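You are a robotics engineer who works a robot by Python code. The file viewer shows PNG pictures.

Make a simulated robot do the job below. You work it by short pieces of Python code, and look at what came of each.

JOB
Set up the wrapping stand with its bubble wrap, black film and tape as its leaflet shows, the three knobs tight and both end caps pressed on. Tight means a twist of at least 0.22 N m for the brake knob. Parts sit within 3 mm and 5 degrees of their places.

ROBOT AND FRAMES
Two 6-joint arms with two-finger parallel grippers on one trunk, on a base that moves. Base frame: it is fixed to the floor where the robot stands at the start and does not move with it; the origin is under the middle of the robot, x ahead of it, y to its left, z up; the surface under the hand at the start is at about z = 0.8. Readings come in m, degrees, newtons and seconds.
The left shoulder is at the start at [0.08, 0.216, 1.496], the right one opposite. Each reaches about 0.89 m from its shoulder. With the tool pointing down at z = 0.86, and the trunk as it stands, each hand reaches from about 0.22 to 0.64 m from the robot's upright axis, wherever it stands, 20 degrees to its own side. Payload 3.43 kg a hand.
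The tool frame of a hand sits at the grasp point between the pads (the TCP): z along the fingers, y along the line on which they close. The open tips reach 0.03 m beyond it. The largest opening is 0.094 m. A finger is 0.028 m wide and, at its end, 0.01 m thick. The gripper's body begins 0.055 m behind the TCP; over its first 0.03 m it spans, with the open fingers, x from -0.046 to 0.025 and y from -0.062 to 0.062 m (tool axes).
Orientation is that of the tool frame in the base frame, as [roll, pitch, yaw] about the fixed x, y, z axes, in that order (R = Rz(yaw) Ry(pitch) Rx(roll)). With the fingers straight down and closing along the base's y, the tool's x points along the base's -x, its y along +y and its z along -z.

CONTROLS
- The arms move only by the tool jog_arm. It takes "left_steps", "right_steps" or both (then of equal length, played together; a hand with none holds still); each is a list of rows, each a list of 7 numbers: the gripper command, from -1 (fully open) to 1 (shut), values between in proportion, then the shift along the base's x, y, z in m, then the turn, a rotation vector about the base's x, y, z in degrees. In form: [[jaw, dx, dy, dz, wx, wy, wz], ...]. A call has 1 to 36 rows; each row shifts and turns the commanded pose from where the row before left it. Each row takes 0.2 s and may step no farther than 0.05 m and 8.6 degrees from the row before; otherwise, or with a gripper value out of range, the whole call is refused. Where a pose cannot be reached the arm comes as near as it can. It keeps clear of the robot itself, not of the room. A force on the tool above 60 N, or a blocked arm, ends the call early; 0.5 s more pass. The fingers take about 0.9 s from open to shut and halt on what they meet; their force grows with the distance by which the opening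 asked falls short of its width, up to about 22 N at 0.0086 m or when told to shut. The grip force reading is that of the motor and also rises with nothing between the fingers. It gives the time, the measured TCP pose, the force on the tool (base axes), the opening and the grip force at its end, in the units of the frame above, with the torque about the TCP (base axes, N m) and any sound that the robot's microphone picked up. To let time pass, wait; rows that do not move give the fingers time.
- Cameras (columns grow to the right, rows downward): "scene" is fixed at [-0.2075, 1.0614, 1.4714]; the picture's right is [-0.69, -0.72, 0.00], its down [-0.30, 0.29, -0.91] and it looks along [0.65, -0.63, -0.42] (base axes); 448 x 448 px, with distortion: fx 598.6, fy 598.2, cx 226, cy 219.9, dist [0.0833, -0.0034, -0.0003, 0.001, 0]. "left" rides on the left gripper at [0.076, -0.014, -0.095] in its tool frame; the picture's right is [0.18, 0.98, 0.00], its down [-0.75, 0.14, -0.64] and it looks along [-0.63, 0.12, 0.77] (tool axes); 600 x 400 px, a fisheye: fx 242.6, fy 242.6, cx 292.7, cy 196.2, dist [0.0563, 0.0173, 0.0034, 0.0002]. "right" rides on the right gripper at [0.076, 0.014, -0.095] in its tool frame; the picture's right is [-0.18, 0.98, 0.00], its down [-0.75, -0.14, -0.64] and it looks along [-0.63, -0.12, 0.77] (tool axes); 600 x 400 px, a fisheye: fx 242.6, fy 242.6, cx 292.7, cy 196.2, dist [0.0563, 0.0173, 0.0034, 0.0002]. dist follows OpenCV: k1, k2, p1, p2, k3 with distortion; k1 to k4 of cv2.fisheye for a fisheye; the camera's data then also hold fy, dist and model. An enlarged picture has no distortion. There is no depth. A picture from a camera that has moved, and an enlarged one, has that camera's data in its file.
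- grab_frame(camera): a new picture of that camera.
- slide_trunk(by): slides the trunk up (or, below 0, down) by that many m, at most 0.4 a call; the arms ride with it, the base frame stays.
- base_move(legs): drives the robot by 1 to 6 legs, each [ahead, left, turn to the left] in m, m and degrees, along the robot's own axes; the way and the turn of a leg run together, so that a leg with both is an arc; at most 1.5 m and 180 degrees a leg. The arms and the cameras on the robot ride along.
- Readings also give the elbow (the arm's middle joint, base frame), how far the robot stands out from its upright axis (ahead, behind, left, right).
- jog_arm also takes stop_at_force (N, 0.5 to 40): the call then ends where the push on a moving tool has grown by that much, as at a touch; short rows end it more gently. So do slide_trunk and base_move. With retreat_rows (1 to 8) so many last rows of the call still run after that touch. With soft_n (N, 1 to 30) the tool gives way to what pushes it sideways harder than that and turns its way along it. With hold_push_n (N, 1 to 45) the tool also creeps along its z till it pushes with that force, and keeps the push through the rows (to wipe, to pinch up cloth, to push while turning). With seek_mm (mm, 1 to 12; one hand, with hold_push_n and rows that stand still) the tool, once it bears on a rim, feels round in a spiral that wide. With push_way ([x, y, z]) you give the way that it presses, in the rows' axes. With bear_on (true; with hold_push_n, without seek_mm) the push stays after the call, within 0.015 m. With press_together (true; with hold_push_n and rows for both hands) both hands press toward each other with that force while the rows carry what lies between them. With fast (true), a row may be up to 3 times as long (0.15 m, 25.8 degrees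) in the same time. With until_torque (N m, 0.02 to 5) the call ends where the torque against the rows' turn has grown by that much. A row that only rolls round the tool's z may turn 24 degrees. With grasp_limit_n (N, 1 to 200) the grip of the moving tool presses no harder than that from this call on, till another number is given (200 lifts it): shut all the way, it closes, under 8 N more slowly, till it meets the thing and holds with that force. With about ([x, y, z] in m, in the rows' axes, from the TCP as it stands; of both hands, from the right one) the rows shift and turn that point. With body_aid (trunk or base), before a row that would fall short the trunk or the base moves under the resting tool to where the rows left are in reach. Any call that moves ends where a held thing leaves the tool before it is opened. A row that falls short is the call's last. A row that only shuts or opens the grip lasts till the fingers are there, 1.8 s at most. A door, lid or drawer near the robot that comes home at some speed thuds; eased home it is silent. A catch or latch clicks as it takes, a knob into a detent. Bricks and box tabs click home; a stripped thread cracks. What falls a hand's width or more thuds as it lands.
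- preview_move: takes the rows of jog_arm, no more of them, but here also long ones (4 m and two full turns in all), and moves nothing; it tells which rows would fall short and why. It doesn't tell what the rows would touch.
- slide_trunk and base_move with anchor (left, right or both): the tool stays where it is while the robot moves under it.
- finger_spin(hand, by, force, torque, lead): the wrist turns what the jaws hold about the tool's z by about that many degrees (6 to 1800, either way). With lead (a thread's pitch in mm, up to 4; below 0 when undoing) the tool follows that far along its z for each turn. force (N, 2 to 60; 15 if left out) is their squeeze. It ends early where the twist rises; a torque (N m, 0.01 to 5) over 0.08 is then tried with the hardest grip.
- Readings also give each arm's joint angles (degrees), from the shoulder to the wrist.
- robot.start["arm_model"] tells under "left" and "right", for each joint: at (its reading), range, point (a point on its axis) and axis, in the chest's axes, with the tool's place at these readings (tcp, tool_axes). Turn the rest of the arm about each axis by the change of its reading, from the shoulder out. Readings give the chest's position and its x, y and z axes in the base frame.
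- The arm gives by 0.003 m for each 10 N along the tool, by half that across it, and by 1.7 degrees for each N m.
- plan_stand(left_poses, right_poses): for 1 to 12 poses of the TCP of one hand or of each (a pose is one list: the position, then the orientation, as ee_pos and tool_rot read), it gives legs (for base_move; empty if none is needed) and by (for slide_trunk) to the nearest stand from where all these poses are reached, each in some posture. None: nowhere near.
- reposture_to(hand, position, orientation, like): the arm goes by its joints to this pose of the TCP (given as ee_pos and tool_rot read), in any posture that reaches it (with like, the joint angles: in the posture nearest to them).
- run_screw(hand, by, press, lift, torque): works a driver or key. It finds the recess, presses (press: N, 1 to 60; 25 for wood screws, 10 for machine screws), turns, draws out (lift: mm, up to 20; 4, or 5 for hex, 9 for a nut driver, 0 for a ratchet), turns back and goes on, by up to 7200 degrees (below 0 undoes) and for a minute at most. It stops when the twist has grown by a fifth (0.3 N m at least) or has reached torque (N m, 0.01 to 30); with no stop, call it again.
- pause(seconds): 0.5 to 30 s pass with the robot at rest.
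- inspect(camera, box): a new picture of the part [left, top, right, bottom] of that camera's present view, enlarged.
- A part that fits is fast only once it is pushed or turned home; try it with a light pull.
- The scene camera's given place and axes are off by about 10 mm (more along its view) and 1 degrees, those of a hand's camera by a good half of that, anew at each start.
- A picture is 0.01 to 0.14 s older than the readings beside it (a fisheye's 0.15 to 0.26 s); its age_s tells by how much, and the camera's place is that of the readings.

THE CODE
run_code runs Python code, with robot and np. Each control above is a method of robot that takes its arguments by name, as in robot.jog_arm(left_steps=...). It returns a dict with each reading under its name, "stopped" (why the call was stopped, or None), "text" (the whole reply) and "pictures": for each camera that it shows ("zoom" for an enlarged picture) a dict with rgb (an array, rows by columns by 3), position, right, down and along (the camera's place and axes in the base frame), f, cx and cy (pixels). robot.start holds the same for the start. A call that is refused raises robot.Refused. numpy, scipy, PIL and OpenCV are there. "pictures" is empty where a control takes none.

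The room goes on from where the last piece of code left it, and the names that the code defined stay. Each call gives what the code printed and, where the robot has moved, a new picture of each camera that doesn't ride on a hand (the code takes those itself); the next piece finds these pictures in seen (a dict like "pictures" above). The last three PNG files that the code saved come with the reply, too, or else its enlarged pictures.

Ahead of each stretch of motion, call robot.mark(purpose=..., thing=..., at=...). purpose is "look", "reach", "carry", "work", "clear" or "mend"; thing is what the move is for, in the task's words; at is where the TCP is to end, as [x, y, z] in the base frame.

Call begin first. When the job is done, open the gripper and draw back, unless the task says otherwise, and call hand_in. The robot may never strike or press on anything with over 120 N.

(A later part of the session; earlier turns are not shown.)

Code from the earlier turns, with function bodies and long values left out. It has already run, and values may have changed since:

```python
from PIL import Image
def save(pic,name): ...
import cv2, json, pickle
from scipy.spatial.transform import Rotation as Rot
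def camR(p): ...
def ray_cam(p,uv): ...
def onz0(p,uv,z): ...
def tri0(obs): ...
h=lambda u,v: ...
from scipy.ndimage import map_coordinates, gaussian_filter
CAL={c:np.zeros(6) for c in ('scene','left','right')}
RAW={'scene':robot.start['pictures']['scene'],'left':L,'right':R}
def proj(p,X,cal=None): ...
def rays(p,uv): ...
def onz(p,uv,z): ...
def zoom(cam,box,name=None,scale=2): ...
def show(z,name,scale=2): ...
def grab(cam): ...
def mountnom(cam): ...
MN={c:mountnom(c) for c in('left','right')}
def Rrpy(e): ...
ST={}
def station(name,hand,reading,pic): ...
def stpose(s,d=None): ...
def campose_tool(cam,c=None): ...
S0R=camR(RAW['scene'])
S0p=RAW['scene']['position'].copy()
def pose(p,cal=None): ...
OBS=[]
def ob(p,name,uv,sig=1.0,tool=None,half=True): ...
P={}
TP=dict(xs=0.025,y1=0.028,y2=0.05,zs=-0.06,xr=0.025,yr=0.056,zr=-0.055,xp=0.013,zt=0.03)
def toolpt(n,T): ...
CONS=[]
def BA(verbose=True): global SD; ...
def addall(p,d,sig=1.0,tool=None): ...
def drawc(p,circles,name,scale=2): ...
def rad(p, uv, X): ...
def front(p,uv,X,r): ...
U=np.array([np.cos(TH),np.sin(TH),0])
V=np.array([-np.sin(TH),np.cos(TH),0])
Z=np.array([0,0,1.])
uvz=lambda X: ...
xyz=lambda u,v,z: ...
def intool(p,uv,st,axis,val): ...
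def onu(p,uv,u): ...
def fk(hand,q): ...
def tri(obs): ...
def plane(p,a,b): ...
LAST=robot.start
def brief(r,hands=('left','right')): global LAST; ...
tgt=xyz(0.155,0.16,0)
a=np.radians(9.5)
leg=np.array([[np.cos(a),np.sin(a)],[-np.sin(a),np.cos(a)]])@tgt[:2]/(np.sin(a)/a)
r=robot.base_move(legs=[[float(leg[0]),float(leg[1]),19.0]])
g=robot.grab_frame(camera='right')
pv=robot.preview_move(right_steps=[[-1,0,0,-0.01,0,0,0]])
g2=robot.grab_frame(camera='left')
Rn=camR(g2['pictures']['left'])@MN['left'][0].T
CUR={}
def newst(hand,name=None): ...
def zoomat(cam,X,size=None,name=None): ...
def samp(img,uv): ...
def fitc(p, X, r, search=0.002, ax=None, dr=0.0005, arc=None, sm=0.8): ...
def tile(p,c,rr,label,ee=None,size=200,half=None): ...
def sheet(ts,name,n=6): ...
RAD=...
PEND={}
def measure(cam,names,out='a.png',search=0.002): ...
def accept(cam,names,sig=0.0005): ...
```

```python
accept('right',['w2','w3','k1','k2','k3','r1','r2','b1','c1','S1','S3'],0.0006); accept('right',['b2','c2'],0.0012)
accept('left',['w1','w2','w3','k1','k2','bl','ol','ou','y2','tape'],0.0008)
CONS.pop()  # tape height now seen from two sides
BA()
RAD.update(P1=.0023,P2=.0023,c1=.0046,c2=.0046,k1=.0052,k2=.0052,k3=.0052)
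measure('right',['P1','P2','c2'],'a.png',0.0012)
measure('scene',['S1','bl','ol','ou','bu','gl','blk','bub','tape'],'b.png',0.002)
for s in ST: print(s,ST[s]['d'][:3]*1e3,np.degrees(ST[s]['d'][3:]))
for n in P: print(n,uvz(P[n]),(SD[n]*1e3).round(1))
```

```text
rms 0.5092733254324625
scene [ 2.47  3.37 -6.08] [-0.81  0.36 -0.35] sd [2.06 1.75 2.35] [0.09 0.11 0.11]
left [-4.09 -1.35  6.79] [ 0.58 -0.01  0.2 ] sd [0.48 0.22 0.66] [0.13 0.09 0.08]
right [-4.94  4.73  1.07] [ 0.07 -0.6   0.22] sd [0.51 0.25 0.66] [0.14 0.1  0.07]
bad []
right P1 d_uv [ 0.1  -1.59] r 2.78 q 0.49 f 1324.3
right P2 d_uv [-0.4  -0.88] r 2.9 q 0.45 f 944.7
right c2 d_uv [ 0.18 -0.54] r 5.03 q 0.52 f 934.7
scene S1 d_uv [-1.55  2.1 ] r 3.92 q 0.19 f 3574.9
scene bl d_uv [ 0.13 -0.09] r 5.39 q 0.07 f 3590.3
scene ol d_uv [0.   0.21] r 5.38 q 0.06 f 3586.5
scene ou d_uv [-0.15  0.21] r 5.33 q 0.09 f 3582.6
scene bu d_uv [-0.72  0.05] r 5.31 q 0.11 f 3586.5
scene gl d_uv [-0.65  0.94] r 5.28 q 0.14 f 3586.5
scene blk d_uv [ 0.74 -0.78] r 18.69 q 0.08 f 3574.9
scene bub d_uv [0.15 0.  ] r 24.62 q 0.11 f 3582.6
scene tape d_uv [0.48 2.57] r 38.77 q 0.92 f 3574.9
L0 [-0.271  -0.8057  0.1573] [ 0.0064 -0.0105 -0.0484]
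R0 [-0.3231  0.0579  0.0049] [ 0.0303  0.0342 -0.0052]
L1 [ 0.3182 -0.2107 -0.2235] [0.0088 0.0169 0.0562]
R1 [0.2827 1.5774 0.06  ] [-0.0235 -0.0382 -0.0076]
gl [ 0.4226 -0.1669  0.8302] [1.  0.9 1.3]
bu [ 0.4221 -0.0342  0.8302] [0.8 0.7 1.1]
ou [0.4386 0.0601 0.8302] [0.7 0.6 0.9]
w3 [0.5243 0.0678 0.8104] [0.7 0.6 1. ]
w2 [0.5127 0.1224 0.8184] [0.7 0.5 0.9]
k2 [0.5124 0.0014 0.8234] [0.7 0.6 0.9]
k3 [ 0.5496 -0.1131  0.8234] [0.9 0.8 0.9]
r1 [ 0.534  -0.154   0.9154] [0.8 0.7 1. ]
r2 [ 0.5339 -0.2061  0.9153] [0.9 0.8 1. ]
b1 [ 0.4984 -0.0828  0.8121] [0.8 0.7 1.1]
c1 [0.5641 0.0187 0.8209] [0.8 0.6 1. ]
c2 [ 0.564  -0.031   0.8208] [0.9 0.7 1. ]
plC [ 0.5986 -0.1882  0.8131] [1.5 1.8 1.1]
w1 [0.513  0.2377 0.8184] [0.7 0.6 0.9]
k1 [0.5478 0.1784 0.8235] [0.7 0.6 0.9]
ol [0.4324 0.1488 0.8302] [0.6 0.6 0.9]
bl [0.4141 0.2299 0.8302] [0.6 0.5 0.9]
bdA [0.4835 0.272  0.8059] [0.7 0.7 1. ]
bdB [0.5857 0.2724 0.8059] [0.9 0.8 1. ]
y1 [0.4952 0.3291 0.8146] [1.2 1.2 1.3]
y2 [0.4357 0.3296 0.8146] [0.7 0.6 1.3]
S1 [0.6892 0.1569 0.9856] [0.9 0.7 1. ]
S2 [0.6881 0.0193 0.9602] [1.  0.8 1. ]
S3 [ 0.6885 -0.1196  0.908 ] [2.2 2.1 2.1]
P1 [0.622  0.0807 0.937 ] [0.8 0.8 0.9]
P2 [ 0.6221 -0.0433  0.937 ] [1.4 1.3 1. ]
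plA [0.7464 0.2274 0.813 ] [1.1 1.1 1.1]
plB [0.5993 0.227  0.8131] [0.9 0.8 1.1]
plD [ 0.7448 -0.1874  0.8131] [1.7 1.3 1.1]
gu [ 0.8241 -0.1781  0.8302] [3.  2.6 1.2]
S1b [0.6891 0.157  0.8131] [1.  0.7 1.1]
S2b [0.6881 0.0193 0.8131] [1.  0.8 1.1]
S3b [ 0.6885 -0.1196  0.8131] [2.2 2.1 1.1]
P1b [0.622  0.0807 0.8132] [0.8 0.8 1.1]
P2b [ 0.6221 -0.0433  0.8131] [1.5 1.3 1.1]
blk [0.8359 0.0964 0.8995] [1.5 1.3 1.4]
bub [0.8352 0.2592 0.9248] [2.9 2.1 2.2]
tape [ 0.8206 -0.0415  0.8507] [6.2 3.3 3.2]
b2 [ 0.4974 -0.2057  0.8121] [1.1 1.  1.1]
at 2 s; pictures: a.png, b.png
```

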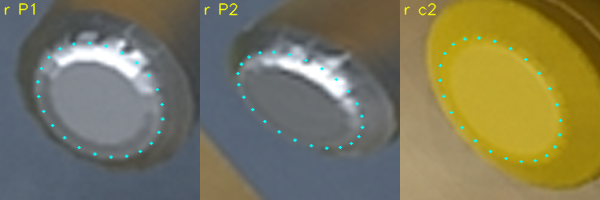

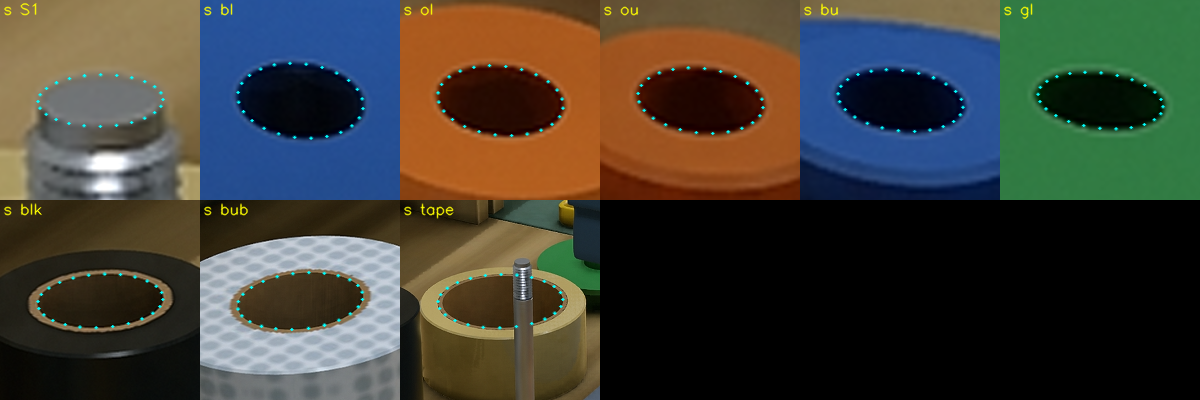

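```python
accept('scene',['S1','bl','ol','ou','bu','gl','blk','bub'],0.0002)
from scipy.interpolate import BSpline
def Rtool(yaw=0,tilt=0):
    # yaw: degrees from the table-square pose (camera toward robot); tilt>0: camera side goes up
    return Rrpy([180,0,199+yaw])@Rot.from_euler('y',tilt,degrees=True).as_matrix()
print(uvz(Rtool(90,22)[:,0]),uvz(Rtool(90,22)[:,2]))
JAW={'left':-1.0,'right':-1.0}
jw=lambda w:float(np.clip(1-w/0.047,-1,1))
def cur(hand):
    if CUR.get(hand): return stpose(CUR[hand])
    return Rrpy(LAST[hand+'_tool_rot']),np.array(LAST[hand+'_ee_pos'])
def curve(pts,n,ease=True):
    pts=np.array(pts,float); k=min(2,len(pts)-1); m=len(pts)
    kn=np.r_[[0]*k,np.linspace(0,1,m-k+1),[1]*k]; c=BSpline(kn,pts,k)(np.linspace(0,1,400))
    s=np.r_[0,np.cumsum(np.linalg.norm(np.diff(c,axis=0),axis=1))]
    t=np.linspace(0,1,n+1); t=(0.25*t+0.75*t*t*(3-2*t)) if ease else t
    return np.stack([np.interp(t*s[-1],s,c[:,i]) for i in range(3)],1),t,s[-1]
def plan(hand,via,R1=None,n=10,jaw=None,rspan=(0,1),jspan=(0,1),start=None,ease=True):
    R0,p0=start or cur(hand); R1=R0 if R1 is None else R1
    c,t,_=curve([p0]+list(via),n,ease); w=Rot.from_matrix(R1@R0.T).as_rotvec()
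    tt=np.linspace(0,1,n+1); a=np.clip((tt-rspan[0])/(rspan[1]-rspan[0]),0,1); a=0.6*a+0.4*a*a*(3-2*a)
    j0=JAW[hand] if not isinstance(jaw,tuple) else jaw[0]; j1=j0 if jaw is None else (jaw if not isinstance(jaw,tuple) else jaw[1])
    b=np.clip((tt-jspan[0])/(jspan[1]-jspan[0]),0,1)
    rows=[[float(j1 if b[i+1]>0 else j0)]+list(map(float,c[i+1]-c[i]))+list(map(float,np.degrees(w*(a[i+1]-a[i])))) for i in range(n)]
    return rows
def still(hand,n,jaw=None): return [[JAW[hand] if jaw is None else jaw,0,0,0,0,0,0] for i in range(n)]
def poses(hand,rows,start=None):
    R0,p0=start or cur(hand); out=[]
    for r_ in rows:
        for k in range(3):
            p0=p0+np.array(r_[1:4])/3; R0=Rot.from_rotvec(np.radians(r_[4:7])/3).as_matrix()@R0; out.append((R0,p0,r_[0]))
    return out
def boxpts(x,y,z,s=0.006):
    g=[np.linspace(a,b,max(2,int(np.ceil((b-a)/s))+1)) for a,b in(x,y,z)]
    A=np.stack(np.meshgrid(*g,indexing='ij'),-1); m=np.zeros(A.shape[:3],bool); m[[0,-1]]=1;m[:,[0,-1]]=1;m[:,:,[0,-1]]=1
    return A[m]
BODY=np.r_[boxpts((-.046,.025),(-.052,.052),(-.125,-.055))]
def handpts(hand,w):
    s=1 if hand=='right' else -1; o=[BODY,boxpts((.05,.1),(s*.014-.025,s*.014+.025),(-.135,-.085))]
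    for k in(1,-1):
        for th,zz in((.01,(.005,.03)),(.016,(-.042,.005)),(.019,(-.07,-.042))):
            o.append(boxpts((-.014,.014),tuple(sorted((k*w/2,k*(w/2+th)))),zz,0.004))
    return np.concatenate(o)
OB={}
def setob(n,X,r,top,bot=0.79): OB[n]=(np.array(X[:2]),r,top,bot)
for n,r_ in dict(w1=.02,w2=.02,w3=.02,k1=.0185,k2=.0185,k3=.0185,r1=.011,r2=.011,c1=.008,c2=.008,S1=.005,S2=.005,S3=.005,P1=.004,P2=.004,blk=.037,bub=.06,tape=.052,bl=.024,ol=.018,gl=.038,bu=.0125,ou=.0125,gu=.0125).items(): setob(n,P[n],r_,P[n][2])
for n,r_,t_ in(('bl',.032,.8145),('ol',.026,.8145),('gl',.045,.8145),('bu',.032,.8205),('ou',.026,.8205),('gu',.045,.8205)): setob(n+'F',P[n],r_,t_)
BX=dict(plate=(.599,.747,-.188,.228,.813),board=(.483,.586,-.235,.273,.806),table=(.36,1.2,-1,1,.8005),shelf=(.94,1.3,-1,1,.95),leaf=(.95,1.3,-.2,.3,1.3),neigh=(.57,.93,.325,.8,.895),tray=(.385,.57,.30,.8,.835),rails=(.501,.525,.094,.266,.8144),blocks=(.535,.58,.14,.215,.817))
def clear(hand,rows,skip=(),held=None,w=None,start=None,top=4):
    res={}
    for i,(Rt,pt,j) in enumerate(poses(hand,rows,start)):
        Q=handpts(hand,w or 0.047*(1-j))
        if held is not None: Q=np.r_[Q,held]
        Q=Q@Rt.T+pt
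        for n,(c,r_,t_,b_) in OB.items():
            if n in skip: continue
            a=np.linalg.norm(Q[:,:2]-c,axis=1)-r_; b=np.maximum(Q[:,2]-t_,b_-Q[:,2])
            d=(np.hypot(np.maximum(a,0),np.maximum(b,0))+np.minimum(np.maximum(a,b),0)).min()
            if d<res.get(n,(9,))[0]: res[n]=(d,i//3)
        u,v=Q@U,Q@V
        for n,(u0,u1,v0,v1,t_) in BX.items():
            if n in skip: continue
            e=np.c_[np.maximum(u0-u,u-u1),np.maximum(v0-v,v-v1),Q[:,2]-t_]
            d=(np.linalg.norm(np.maximum(e,0),axis=1)+np.minimum(e.max(1),0)).min()
            if d<res.get(n,(9,))[0]: res[n]=(d,i//3)
    print(' clear',hand,[(n,round(float(d)*1e3,1),i) for n,(d,i) in sorted(res.items(),key=lambda k:k[1][0])[:top]],'max step',round(max(np.linalg.norm(r_[1:4]) for r_ in rows),3),round(max(np.linalg.norm(r_[4:7]) for r_ in rows),1))
    return min(d for d,i in res.values())
def handgap(lr,rr):
    from scipy.spatial import cKDTree
    A=poses('left',lr)[2::3];B=poses('right',rr)[2::3]
    return round(min(cKDTree(handpts('left',.047*(1-a[2]))@a[0].T+a[1]).query(handpts('right',.047*(1-b[2]))@b[0].T+b[1])[0].min() for a,b in zip(A,B)),3)
def prev(left=None,right=None):
    kw={k+'_steps':v for k,v in(('left',left),('right',right)) if v}
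    t=robot.preview_move(**kw)['text']; print(' preview:',t); return t.startswith('every row')
def go(left=None,right=None,**kw):
    a={k+'_steps':v for k,v in(('left',left),('right',right)) if v}
    r=robot.jog_arm(**a,**kw)
    for k,v in(('left',left),('right',right)):
        if v: JAW[k]=v[-1][0]; CUR[k]=None
    brief(r,[k for k,v in(('left',left),('right',right)) if v]); return r
def mark(purpose,thing,at): robot.mark(purpose=purpose,thing=thing,at=[round(float(a),4) for a in at])
RW1=Rtool(90,22); 
gW1=P['w1']-0.002*Z-RW1[:,2]*0.027
gW3=P['w3']*[1,1,0]+Z*(0.8066+0.03)
hl=gW1+0.035*Z; hr_=gW3+0.035*Z
lr=plan('left',[hl+0.08*Z,hl],RW1,14,jw(0.058))
rr=plan('right',[xyz(0.53,0.07,1.01),hr_],Rtool(90),14,jw(0.058))
clear('left',lr);clear('right',rr);print(handgap(lr,rr));prev(lr,rr)
```

```text
[-0.     -0.9272  0.3746] [-0.     -0.3746 -0.9272]
 clear left [('neigh', 21.2, 13), ('w1', 27.4, 13), ('rails', 33.6, 13), ('board', 37.4, 13)] max step 0.027 7.9
 clear right [('ouF', 29.5, 13), ('rails', 30.4, 13), ('w3', 32.5, 13), ('w2', 33.5, 13)] max step 0.024 7.7
0.059
 preview: every row is in reach
at 2 s; pictures: scene
```

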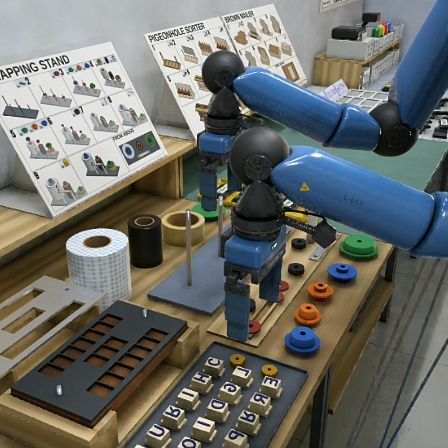

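```python
mark('reach','red washers',gW1)
r=go(lr,rr)
print('target',uvz(hl),uvz(hr_),Rot.from_matrix(RW1).as_euler('xyz',degrees=True))
newst('left');newst('right')
measure('left',['w1','w2','w3','k1','k2','c1'],'a.png',0.003)
measure('right',['w3','w2','k1','ou','ol','k2','c1'],'b.png',0.003)
Image.fromarray(np.vstack([RAW['left']['rgb'],RAW['right']['rgb']])).save('c.png')
```

```text
t 5.2 stopped: None
  left uvz [0.5148 0.2526 0.8758] rot [-180.0, -22.0, -70.9] F [0.1, 0.0, 0.1] T [0.01, -0.02, 0.0] w 0.0582 gf 0.1 q [-10.4, -10.1, 0.0, 94.9, 21.8, -81.2, 97.8]
  right uvz [0.5254 0.0703 0.8718] rot [-179.7, 0.0, -70.6] F [0.9, 0.7, -0.4] T [0.0, 0.0, -0.03] w 0.0581 gf 0.0 q [-22.6, -5.7, 0.0, 92.6, -0.1, -86.7, -67.5]
  chest [0.0925, 0.2046, 1.4948] [0.0914, 0.2075, 19.3] | ["left joints allow a turn about the tool's z of: [270.0, -70.0]", "right joints allow a turn about the tool's z of: [240.0, -100.0]"]
target [0.513  0.2479 0.8764] [0.5243 0.0678 0.8716] [180. -22. -71.]
left w1 d_uv [1.37 3.54] r 5.2 q 1.45 f 1541.2
left k1 d_uv [1.17 3.1 ] r 5.37 q 1.11 f 1140.7
right w3 d_uv [-0.12  0.96] r 5.83 q 0.08 f 1485.9
right w2 d_uv [-0.92 -0.09] r 5.82 q 0.06 f 1566.5
right k1 d_uv [-1.88 -3.07] r 5.65 q 0.72 f 1518.6
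right ou d_uv [ 1.08 -0.51] r 5.43 q 0.04 f 1090.7
right ol d_uv [-0.06 -2.06] r 5.4 q 0.04 f 1247.2
right k2 d_uv [1.15 1.78] r 5.24 q 0.05 f 1121.1
right c1 d_uv [0.45 2.86] r 4.57 q 0.29 f 1138.6
at 5 s; pictures: scene, a.png, b.png, c.png
```

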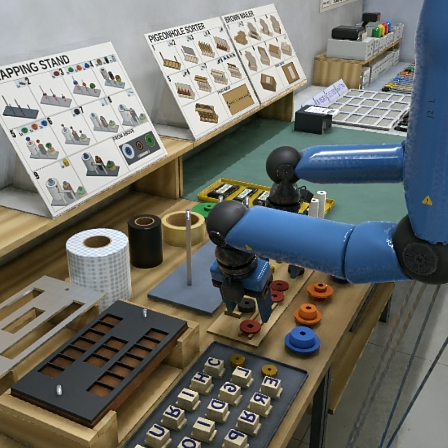

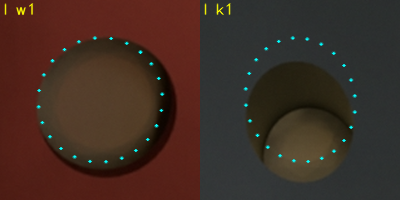

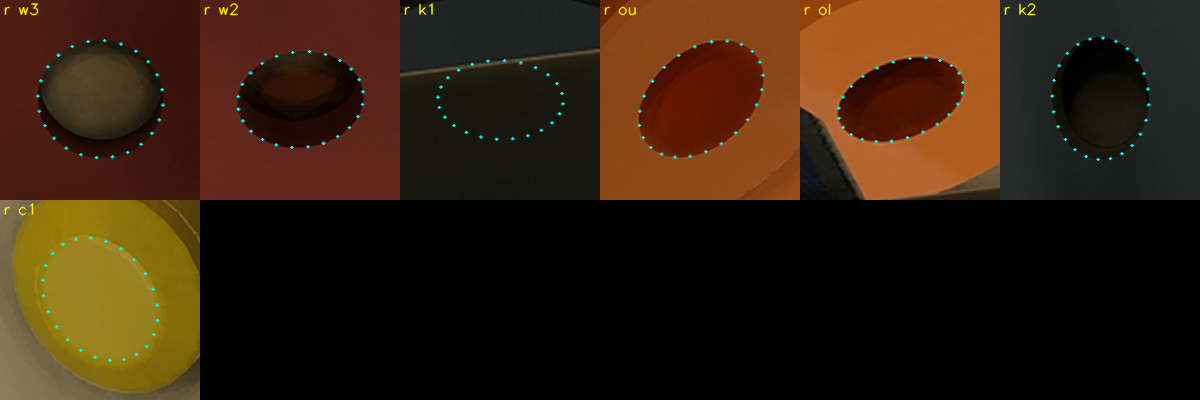

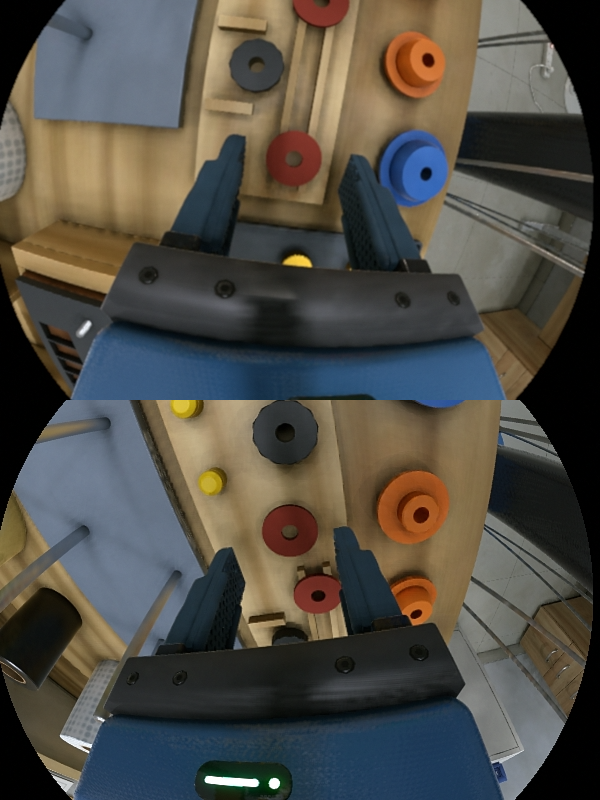

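```python
for s in ST: print(s,uvz(ST[s]['pt']),uvz(ST[s]['pc']))
print(LAST['chest axes'],LAST['trunk travel left (down, up)'])
for hand in('left','right'):
    p=grab(hand); p['st']=CUR[hand]; Rn=camR(p)@MN[hand][0].T
    print(hand,p['age_s'],uvz(p['position']-Rn@MN[hand][1]),Rot.from_matrix(Rn).as_euler('xyz',degrees=True))
    t_,R_,_=fk(hand,LAST[hand+'_joint angles']); C=np.array(LAST['chest axes']).T
    print(' fk',uvz(np.array(LAST['chest position'])+C@t_),Rot.from_matrix(C@R_).as_euler('xyz',degrees=True))
measure('left',['w1','k1','bl','ol'],'a.png',0.006)
measure('right',['w3','w2','ou','ol','k2','c1'],'b.png',0.004)
```

```text
L0 [0.3442 0.1833 1.0224] [0.3457 0.184  1.0221]
R0 [ 0.4369 -0.1479  1.0538] [ 0.4372 -0.1475  1.0527]
L1 [0.4172 0.4461 1.0241] [0.4179 0.4457 1.0237]
R1 [0.612  0.163  1.0551] [0.6127 0.1634 1.0543]
L4 [0.5148 0.2526 0.8758] [0.5154 0.2506 0.8768]
R5 [0.5254 0.0703 0.8718] [0.5268 0.0689 0.8708]
[[0.9448, 0.3277, 0.0], [-0.3277, 0.9448, 0.0001], [0.0001, 0.0, 1.0]] [-0.827, 0.013]
left 0.171 [0.5154 0.2506 0.8768] [-179.8855  -21.9587  -70.9433]
 fk [0.5152 0.2515 0.876 ] [-179.9111  -21.928   -70.8052]
right 0.231 [0.5268 0.0689 0.8708] [-179.7831    0.0066  -70.7228]
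 fk [0.5268 0.0699 0.8717] [-179.7593   -0.0052  -70.7571]
left w1 d_uv [0.71 4.08] r 5.84 q 0.13 f 1541.2
left k1 d_uv [1.   5.04] r 5.26 q 0.1 f 1140.7
left bl d_uv [2.08 3.29] r 5.38 q 0.05 f 1168.6
left ol d_uv [2.78 4.66] r 5.37 q 0.05 f 884.2
right w3 d_uv [-0.12  0.96] r 5.83 q 0.09 f 1485.9
right w2 d_uv [-0.92 -0.09] r 5.82 q 0.05 f 1566.5
right ou d_uv [ 1.08 -0.51] r 5.43 q 0.03 f 1090.7
right ol d_uv [-0.06 -2.06] r 5.4 q 0.04 f 1247.2
right k2 d_uv [1.15 1.78] r 5.24 q 0.06 f 1121.1
right c1 d_uv [0.45 2.86] r 4.58 q 0.28 f 1138.6
at 5 s; pictures: a.png, b.png
```

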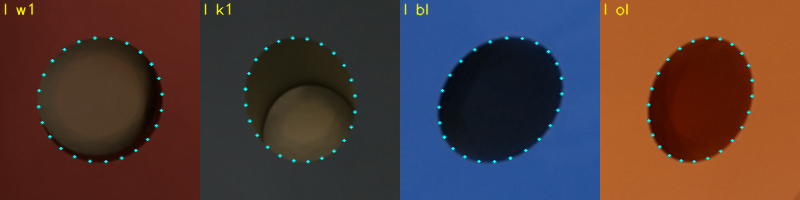

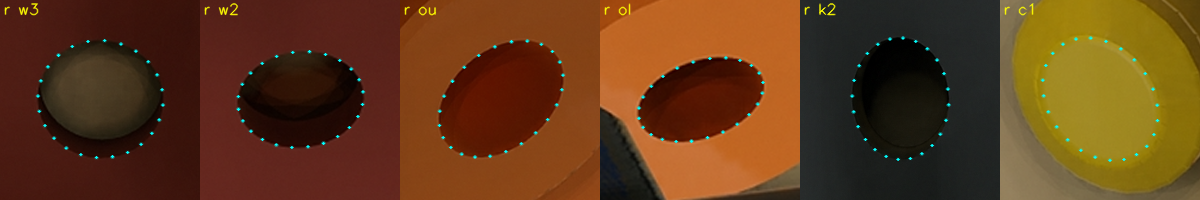

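```python
old={k:(PEND[k][0],PEND[k][1]) for k in PEND}
r=robot.pause(seconds=0.5); brief(r)
newst('left');newst('right')
for s in list(ST)[-4:]: print(s,uvz(ST[s]['pt']),uvz(ST[s]['pc']))
measure('left',['w1','k1','bl','ol'],'a.png',0.006)
measure('right',['w3','w2','ou','ol','k2','c1'],'b.png',0.004)
for k in PEND:
    if k in old and k[0]!='scene': print(k,np.degrees(np.linalg.norm(ray_cam(*old[k])-ray_cam(*PEND[k]))).round(3))
```

```text
t 5.7 stopped: None
  left uvz [0.515  0.2525 0.8758] rot [-179.9, -21.9, -71.0] F [-0.2, 0.3, -0.3] T [0.01, -0.01, 0.02] w 0.0582 gf 0.0 q [-10.5, -10.1, 0.0, 94.9, 21.8, -81.2, 97.7]
  right uvz [0.527  0.0703 0.8708] rot [-179.7, 0.0, -70.7] F [-0.8, -0.9, -0.2] T [0.03, 0.01, 0.03] w 0.0581 gf 0.0 q [-22.6, -5.7, 0.0, 92.4, -0.1, -86.6, -67.4]
  chest [0.0927, 0.2048, 1.4948] [0.0914, 0.2075, 19.3] | []
L4 [0.5148 0.2526 0.8758] [0.5154 0.2506 0.8768]
R5 [0.5254 0.0703 0.8718] [0.5268 0.0689 0.8708]
L6 [0.515  0.2525 0.8758] [0.5156 0.2506 0.8768]
R7 [0.527  0.0703 0.8708] [0.5272 0.0697 0.8709]
left w1 d_uv [0.8  3.53] r 5.85 q 0.1 f 1541.2
left k1 d_uv [0.71 4.02] r 5.28 q 0.11 f 1140.7
left bl d_uv [1.83 3.54] r 5.4 q 0.06 f 1168.6
left ol d_uv [1.77 4.44] r 5.4 q 0.05 f 884.2
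right w3 d_uv [1.13 2.01] r 5.88 q 0.1 f 1487.7
right w2 d_uv [0.99 1.52] r 5.86 q 0.06 f 1564.5
right ou d_uv [1.73 1.64] r 5.46 q 0.04 f 1081.1
right ol d_uv [1.69 0.78] r 5.43 q 0.05 f 1237.3
right k2 d_uv [1.43 2.58] r 5.26 q 0.08 f 1123.2
right c1 d_uv [1.29 3.11] r 4.6 q 0.27 f 1139.7
('right', 'P1') 0.0
('right', 'P2') 0.0
('left', 'S1') 0.0
('left', 'S2') 0.0
('right', 'c2') 0.0
('left', 'w1') 0.199
('left', 'k1') 0.367
('right', 'w3') 0.27
('right', 'w2') 0.424
('right', 'k1') 0.0
('right', 'ou') 0.575
('right', 'ol') 0.567
('right', 'k2') 0.28
('right', 'c1') 0.035
('left', 'bl') 0.139
('left', 'ol') 0.318
at 6 s; pictures: scene, a.png, b.png
```

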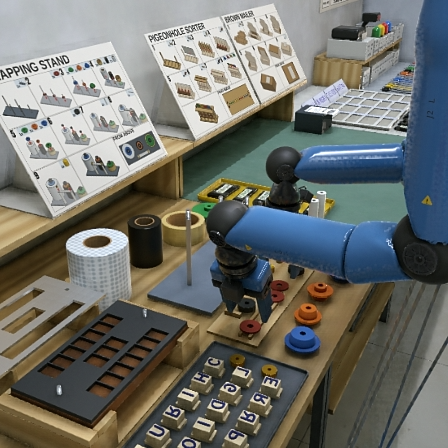

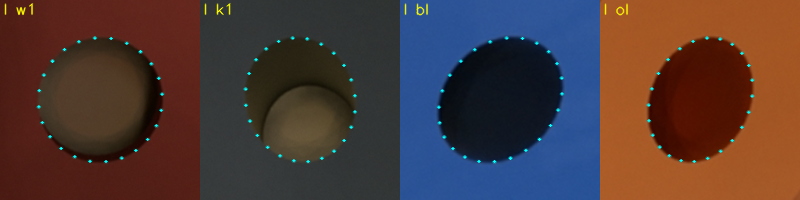

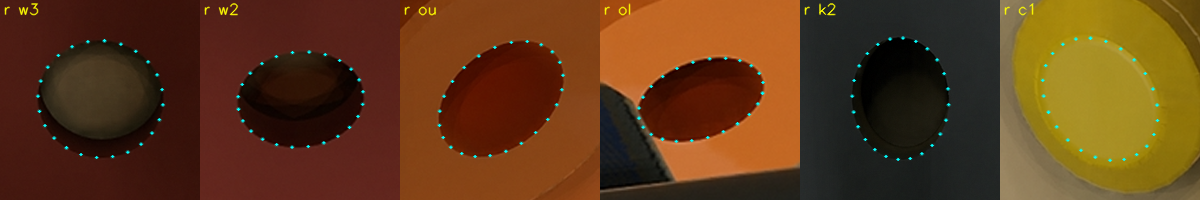

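```python
import inspect as _i
for s in('L4','R5'): ST.pop(s)
NST=[8]
def newst(hand,sig=(.0007,.0015)):
    name=hand[0].upper()+str(NST[0]); NST[0]+=1
    p=grab(hand); station(name,hand,LAST,p); p['st']=name; CUR[hand]=name; ST[name]['sig']=sig; return name
for s in ST: ST[s]['sig']=(.0007,.0015)
for s in('L1','R1'): ST[s]['sig']=(.003,.004)
from scipy.sparse import lil_matrix
def BA(verbose=True):
    names=sorted({o['n'] for o in OBS if not o['tool']}); sts=sorted({o['st'] for o in OBS if o['st']}|{o['tool'] for o in OBS if o['tool']}); tk=list(TP)
    x0=np.r_[CAL['scene'],CAL['left'],CAL['right'],np.concatenate([ST[s]['d'] for s in sts]),[TP[k] for k in tk],np.concatenate([P[n] for n in names])]
    i1=18;i2=i1+6*len(sts);i3=i2+len(tk)
    ni={n:i for i,n in enumerate(names)}; si={s:i for i,s in enumerate(sts)}
    D=np.array([o['d'] for o in OBS]); S=np.array([o['s'] for o in OBS])
    e1=np.cross(D,[0,1,0]); e1/=np.linalg.norm(e1,axis=1)[:,None]; e2=np.cross(D,e1)
    oi=np.array([len(sts) if o['cam']=='scene' else si[o['st']] for o in OBS])
    pi=np.array([ni.get(o['n'],0) for o in OBS]); tl=[(i,o) for i,o in enumerate(OBS) if o['tool']]
    R0=np.array([ST[s]['R'] for s in sts]); p0=np.array([ST[s]['p'] for s in sts]); hr=np.array([ST[s]['hand']=='right' for s in sts]).astype(int)
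    sg=np.array([np.repeat(ST[s]['sig'],3) for s in sts])
    def f(x):
        d=x[i1:i2].reshape(-1,6); T=dict(zip(tk,x[i2:i3])); X=x[i3:].reshape(-1,3)
        Rt=Rot.from_rotvec(d[:,3:]).as_matrix()@R0; pt=p0+d[:,:3]
        m=[campose_tool('left',x[6:12]),campose_tool('right',x[12:18])]
        Rm=np.array([m[0][0],m[1][0]])[hr]; pm=np.array([m[0][1],m[1][1]])[hr]
        Rc_=np.concatenate([Rt@Rm,[S0R@Rot.from_rotvec(x[3:6]).as_matrix()]]); pc=np.concatenate([pt+np.einsum('nij,nj->ni',Rt,pm),[S0p+S0R@x[:3]]])
        W=X[pi].copy()
        for i,o in tl: k=si[o['tool']]; W[i]=pt[k]+Rt[k]@(toolpt(o['n'],T) if 'X' not in o else o['X'])
        c=np.einsum('nij,ni->nj',Rc_[oi],W-pc[oi]); c/=np.linalg.norm(c,axis=1)[:,None]
        r=[np.c_[(c*e1).sum(1)/S,(c*e2).sum(1)/S].ravel()]
        r+=[x[:3]/[.01,.01,.02],x[3:6]/.0175,x[6:9]/.005,x[9:12]/.01,x[12:15]/.005,x[15:18]/.01,(d/sg).ravel()]
        r+=[[(T['zt']-.03)/.0005,(T['xp']-.013)/.001,(T['xr']-.025)/.002,(T['zr']+.055)/.002]]
        G=lambda n:X[ni[n]]
        r+=[np.atleast_1d(cn(G)) for cn in CONS]
        r+=[((X-x0[i3:].reshape(-1,3))/0.3).ravel()]
        return np.concatenate(r)
    x=x0.copy()
    for it in range(4):
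        r0=f(x); J=np.stack([(f(x+1e-6*np.eye(1,len(x),k)[0])-r0)/1e-6 for k in range(len(x))],1); dx=np.zeros(len(x))
        for j in range(5):
            w=(1+((r0+J@dx)/2)**2)**-.25; H=(J*w[:,None]).T@(J*w[:,None]); dx=-np.linalg.solve(H,J.T@(w*w*r0))
        x=x+dx
        if np.abs(dx).max()<3e-5: break
    CAL['scene'],CAL['left'],CAL['right']=x[:6],x[6:12],x[12:18]
    for s in sts: ST[s]['d']=x[i1+6*si[s]:i1+6*si[s]+6]
    TP.update(zip(tk,x[i2:i3]))
    for n in names: P[n]=x[i3+3*ni[n]:i3+3*ni[n]+3]
    r=f(x)[:2*len(OBS)].reshape(-1,2); e=np.linalg.norm(r,axis=1)
    sd=np.sqrt(np.diag(np.linalg.inv(H)))
    global SD; SD={n:sd[i3+3*ni[n]:i3+3*ni[n]+3] for n in names}
    if verbose:
        print('rms',np.sqrt((e**2).mean()/2).round(2))
        for j,c in enumerate(('scene','left','right')): print(' ',c,(CAL[c][:3]*1e3).round(2),np.degrees(CAL[c][3:]).round(2),'sd',(sd[6*j:6*j+3]*1e3).round(2),np.degrees(sd[6*j+3:6*j+6]).round(2))
        print('  bad',[(o['n'],o['cam'],o['st'],round(float(v),1)) for o,v in zip(OBS,e) if v>3])
        for hd in CUR:
            if CUR[hd]: print('  st',CUR[hd],(uvz(ST[CUR[hd]]['d'][:3])*1e3).round(2),np.degrees(ST[CUR[hd]]['d'][3:]).round(2))
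accept('left',['w1','k1','bl','ol'],0.0005); accept('right',['w3','w2','ou','ol','k2'],0.0005); accept('right',['c1'],0.001)
measure('scene',['w1','S1','k1'],'a.png',0.003)
BA()
for s in ST: print(s,(uvz(ST[s]['d'][:3])*1e3).round(2),np.degrees(ST[s]['d'][3:]).round(2))
for n in ('w1','w2','w3','S1','S2','S3','bl','bdA','plB'): print(n,uvz(P[n]),(SD[n]*1e3).round(1))
def intl(hand,X): Rt,pt=cur(hand); return Rt.T@(X-pt)
print(intl('left',P['w1'])*1e3,intl('right',P['w3'])*1e3)
for hd,n in(('left','w1'),('right','w3')):
    z=zoomat(hd,P[n],110,hd+'.png'); c,rr_,q,ee=fitc(z,P[n],0.02,0.001); print(uvz(c-P[n])*1e3,rr_,q)
```

```text
scene w1 d_uv [-0.23  0.1 ] r 5.79 q 0.07 f 3582.6
scene S1 d_uv [-1.53  2.1 ] r 3.92 q 0.21 f 3574.9
scene k1 d_uv [-0.02  0.27] r 5.18 q 0.11 f 3578.7
rms 0.44
  scene [  4.33   3.5  -13.17] [-0.84  0.16 -0.38] sd [2.57 1.77 2.65] [0.08 0.12 0.1 ]
  left [-3.33 -1.61  6.41] [0.53 0.16 0.13] sd [0.44 0.23 0.66] [0.12 0.11 0.1 ]
  right [-4.08  4.7   0.71] [-0.03 -0.52  0.21] sd [0.43 0.29 0.67] [0.12 0.12 0.1 ]
  bad []
  st L6 [ 0.06 -0.87  0.18] [-0.02  0.    0.03]
  st R7 [-0.03 -0.4   0.  ] [ 0.01  0.01 -0.06]
L0 [-0.5   0.28 -0.05] [ 0.04 -0.   -0.03]
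R0 [0.31 0.67 0.05] [0.03 0.01 0.03]
L1 [ 0.54  1.61 -1.63] [-0.1   0.04  0.13]
R1 [ 2.73  5.2  -1.62] [-0.44  0.    0.05]
L6 [ 0.06 -0.87  0.18] [-0.02  0.    0.03]
R7 [-0.03 -0.4   0.  ] [ 0.01  0.01 -0.06]
w1 [0.5135 0.2401 0.8173] [0.5 0.5 0.8]
w2 [0.5136 0.1245 0.8173] [0.4 0.5 0.8]
w3 [0.5254 0.0697 0.8091] [0.5 0.5 0.9]
S1 [0.6898 0.1606 0.9851] [0.9 0.7 0.9]
S2 [0.6901 0.0213 0.96  ] [0.9 0.8 1. ]
S3 [ 0.6907 -0.1175  0.9077] [2.2 2.2 2. ]
bl [0.4143 0.232  0.8292] [0.5 0.5 0.8]
bdA [0.4838 0.2746 0.8048] [0.6 0.7 1. ]
plB [0.6003 0.2297 0.8122] [0.8 0.8 1. ]
[-12.3374   1.9864  58.8504] [-0.0532  1.9266 61.74  ]
[ 0.0929 -0.0152  0.    ] 0.019937303877714287 0.26507550428141136
[ 0.0053 -0.0424  0.    ] 0.019883215644164263 0.1430687716120802
at 6 s; pictures: a.png, left.png, right.png
```

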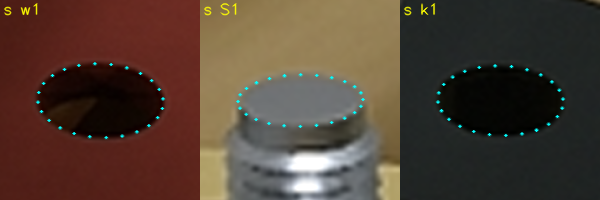

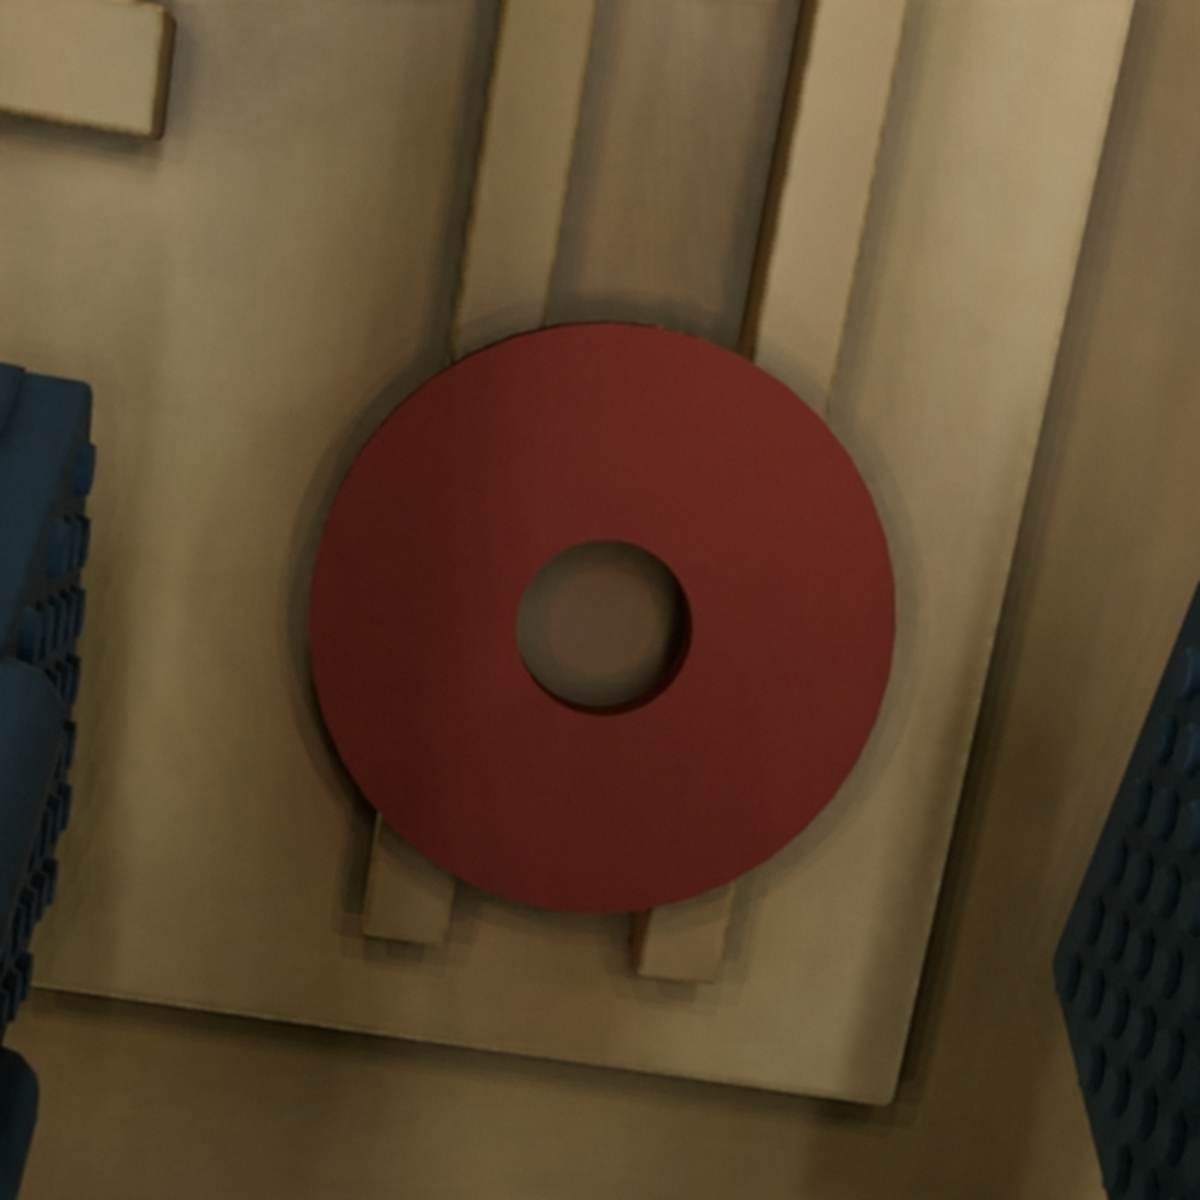

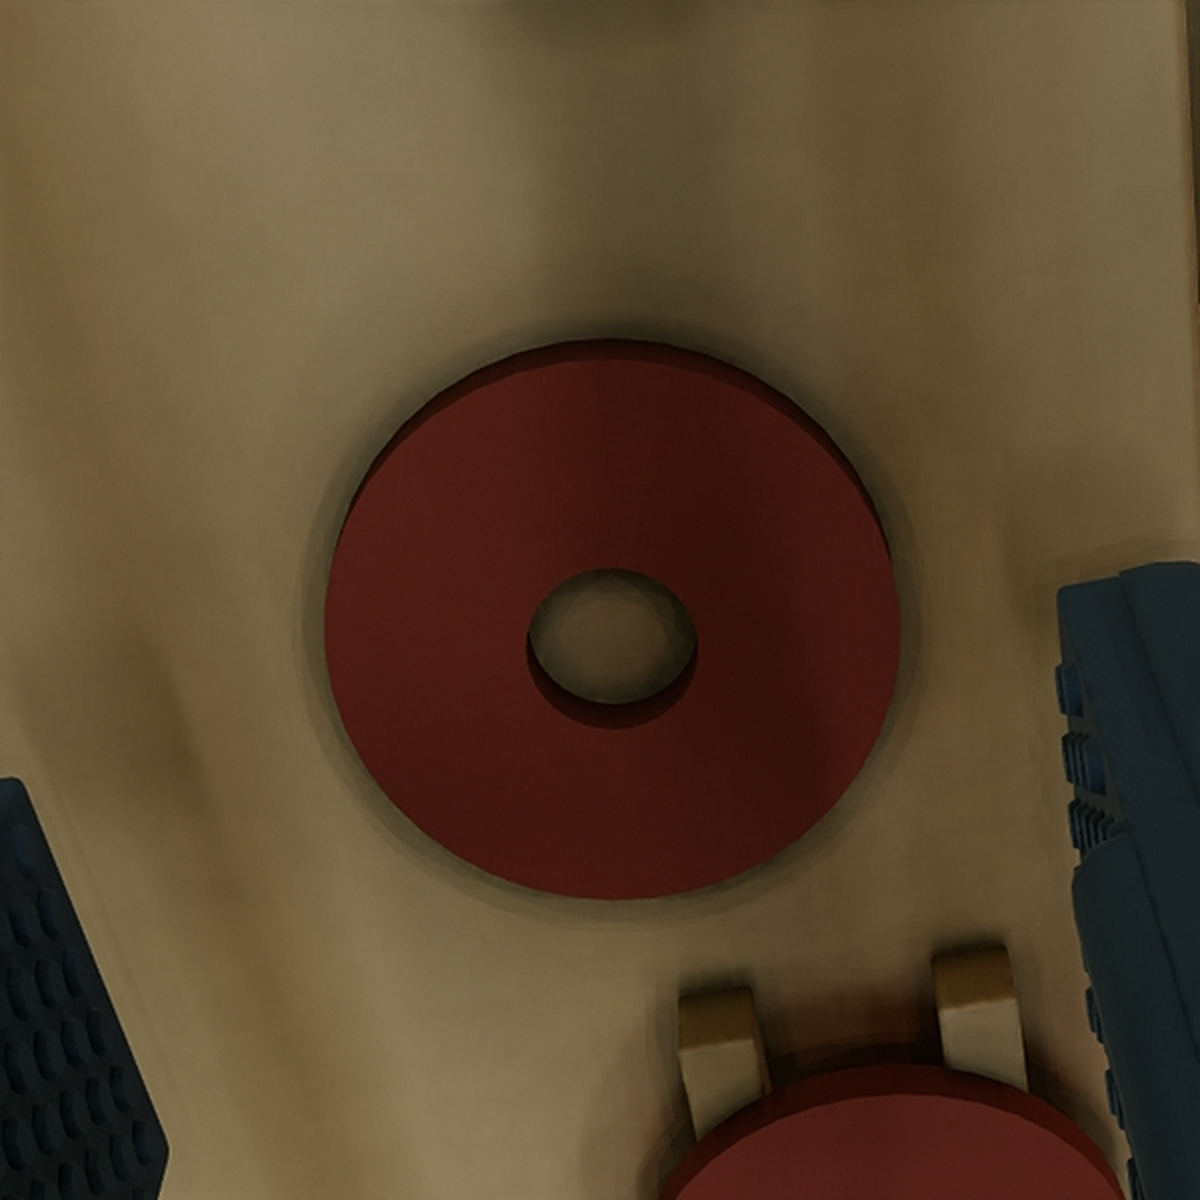

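```python
for k in list(OB):
    n=k.rstrip('F'); c,r_,t_,b_=OB[k]; OB[k]=(P[n][:2].copy(),r_,P[n][2] if k==n else t_-0.001,b_)
BX['board']=(.483,.587,-.235,.275,.805); BX['rails']=(.5,.527,.096,.268,.813); BX['plate']=(.6,.748,-.186,.230,.812); BX['table']=(.36,1.2,-1,1,.8)
gW1=P['w1']-0.002*Z-RW1[:,2]*0.027
gW3=P['w3']*[1,1,0]+Z*(P['w3'][2]-0.004+0.0002+0.03)
lr=plan('left',[gW1],RW1,6)+still('left',1); rr=plan('right',[gW3],Rtool(90),6)+still('right',1)
clear('left',lr);clear('right',rr)
r=go(lr,rr)
print(uvz(gW1),uvz(gW3))
if r['stopped'] is None and abs(r['left_ft_force'][2])<5 and abs(r['right_ft_force'][2])<5:
    r=go(still('left',2,1.0),still('right',2,1.0))
    newst('left');newst('right')
    zoomat('left',P['w1'],130,'a.png');zoomat('right',P['w3'],130,'b.png')
```

```text
clear left [('board', 2.3, 5), ('neigh', 5.3, 5), ('table', 7.3, 5), ('w1', 8.7, 4)] max step 0.008 0.0
 clear right [('board', 0.3, 5), ('table', 5.3, 5), ('w3', 8.9, 4), ('rails', 12.8, 4)] max step 0.008 0.1
t 7.2 stopped: None
  left uvz [0.5109 0.2507 0.8387] rot [-179.7, -22.0, -71.0] F [-0.2, 0.5, -0.8] T [0.01, 0.0, -0.04] w 0.0582 gf 0.0 q [-10.5, -9.1, 0.0, 87.0, 22.4, -74.8, 95.0]
  right uvz [0.5241 0.0691 0.8398] rot [-179.4, -0.1, -70.9] F [-0.4, -1.3, 10.9] T [0.11, -0.28, -0.04] w 0.0581 gf 0.0 q [-22.9, -4.8, 0.0, 85.6, -0.4, -80.3, -66.9]
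  chest [0.0908, 0.2038, 1.4958] [0.0913, 0.2074, 19.3] | ["left joints allow a turn about the tool's z of: [260.0, -70.0]", "right joints allow a turn about the tool's z of: [240.0, -100.0]"]
[0.5135 0.2503 0.8403] [0.5254 0.0697 0.8353]
at 7 s; pictures: scene
```

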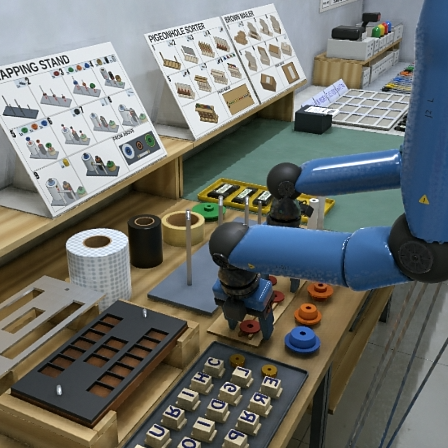

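```python
newst('left');newst('right')
print(uvz(ST[CUR['right']]['pc']),uvz(ST[CUR['left']]['pc']))
zr=zoom('right',[190,70,390,270],'a.png'); zr['st']=CUR['right']
zs=zoomat('scene',P['w3'],75,'b.png')
zl=zoom('left',[190,80,390,280],'c.png'); zl['st']=CUR['left']
for hd,n,z in(('left','w1',zl),('right','w3',zr)):
    c,rr_,q,ee=fitc(z,P[n],0.0058,0.005); print(uvz(c-P[n])*1e3,rr_,q,intl(hd,c)*1e3)
```

```text
[0.5256 0.0693 0.8388] [0.5115 0.2513 0.8398]
[-0.3953  0.1934  0.    ] 0.005830590369111509 0.12963132105928638 [ 1.6813 -1.8084 24.3752]
[ 3.4853 -4.9043  0.    ] 0.006049791738658421 0.911131335841199 [ 4.387  -3.7292 30.2532]
at 7 s; pictures: a.png, b.png, c.png
```

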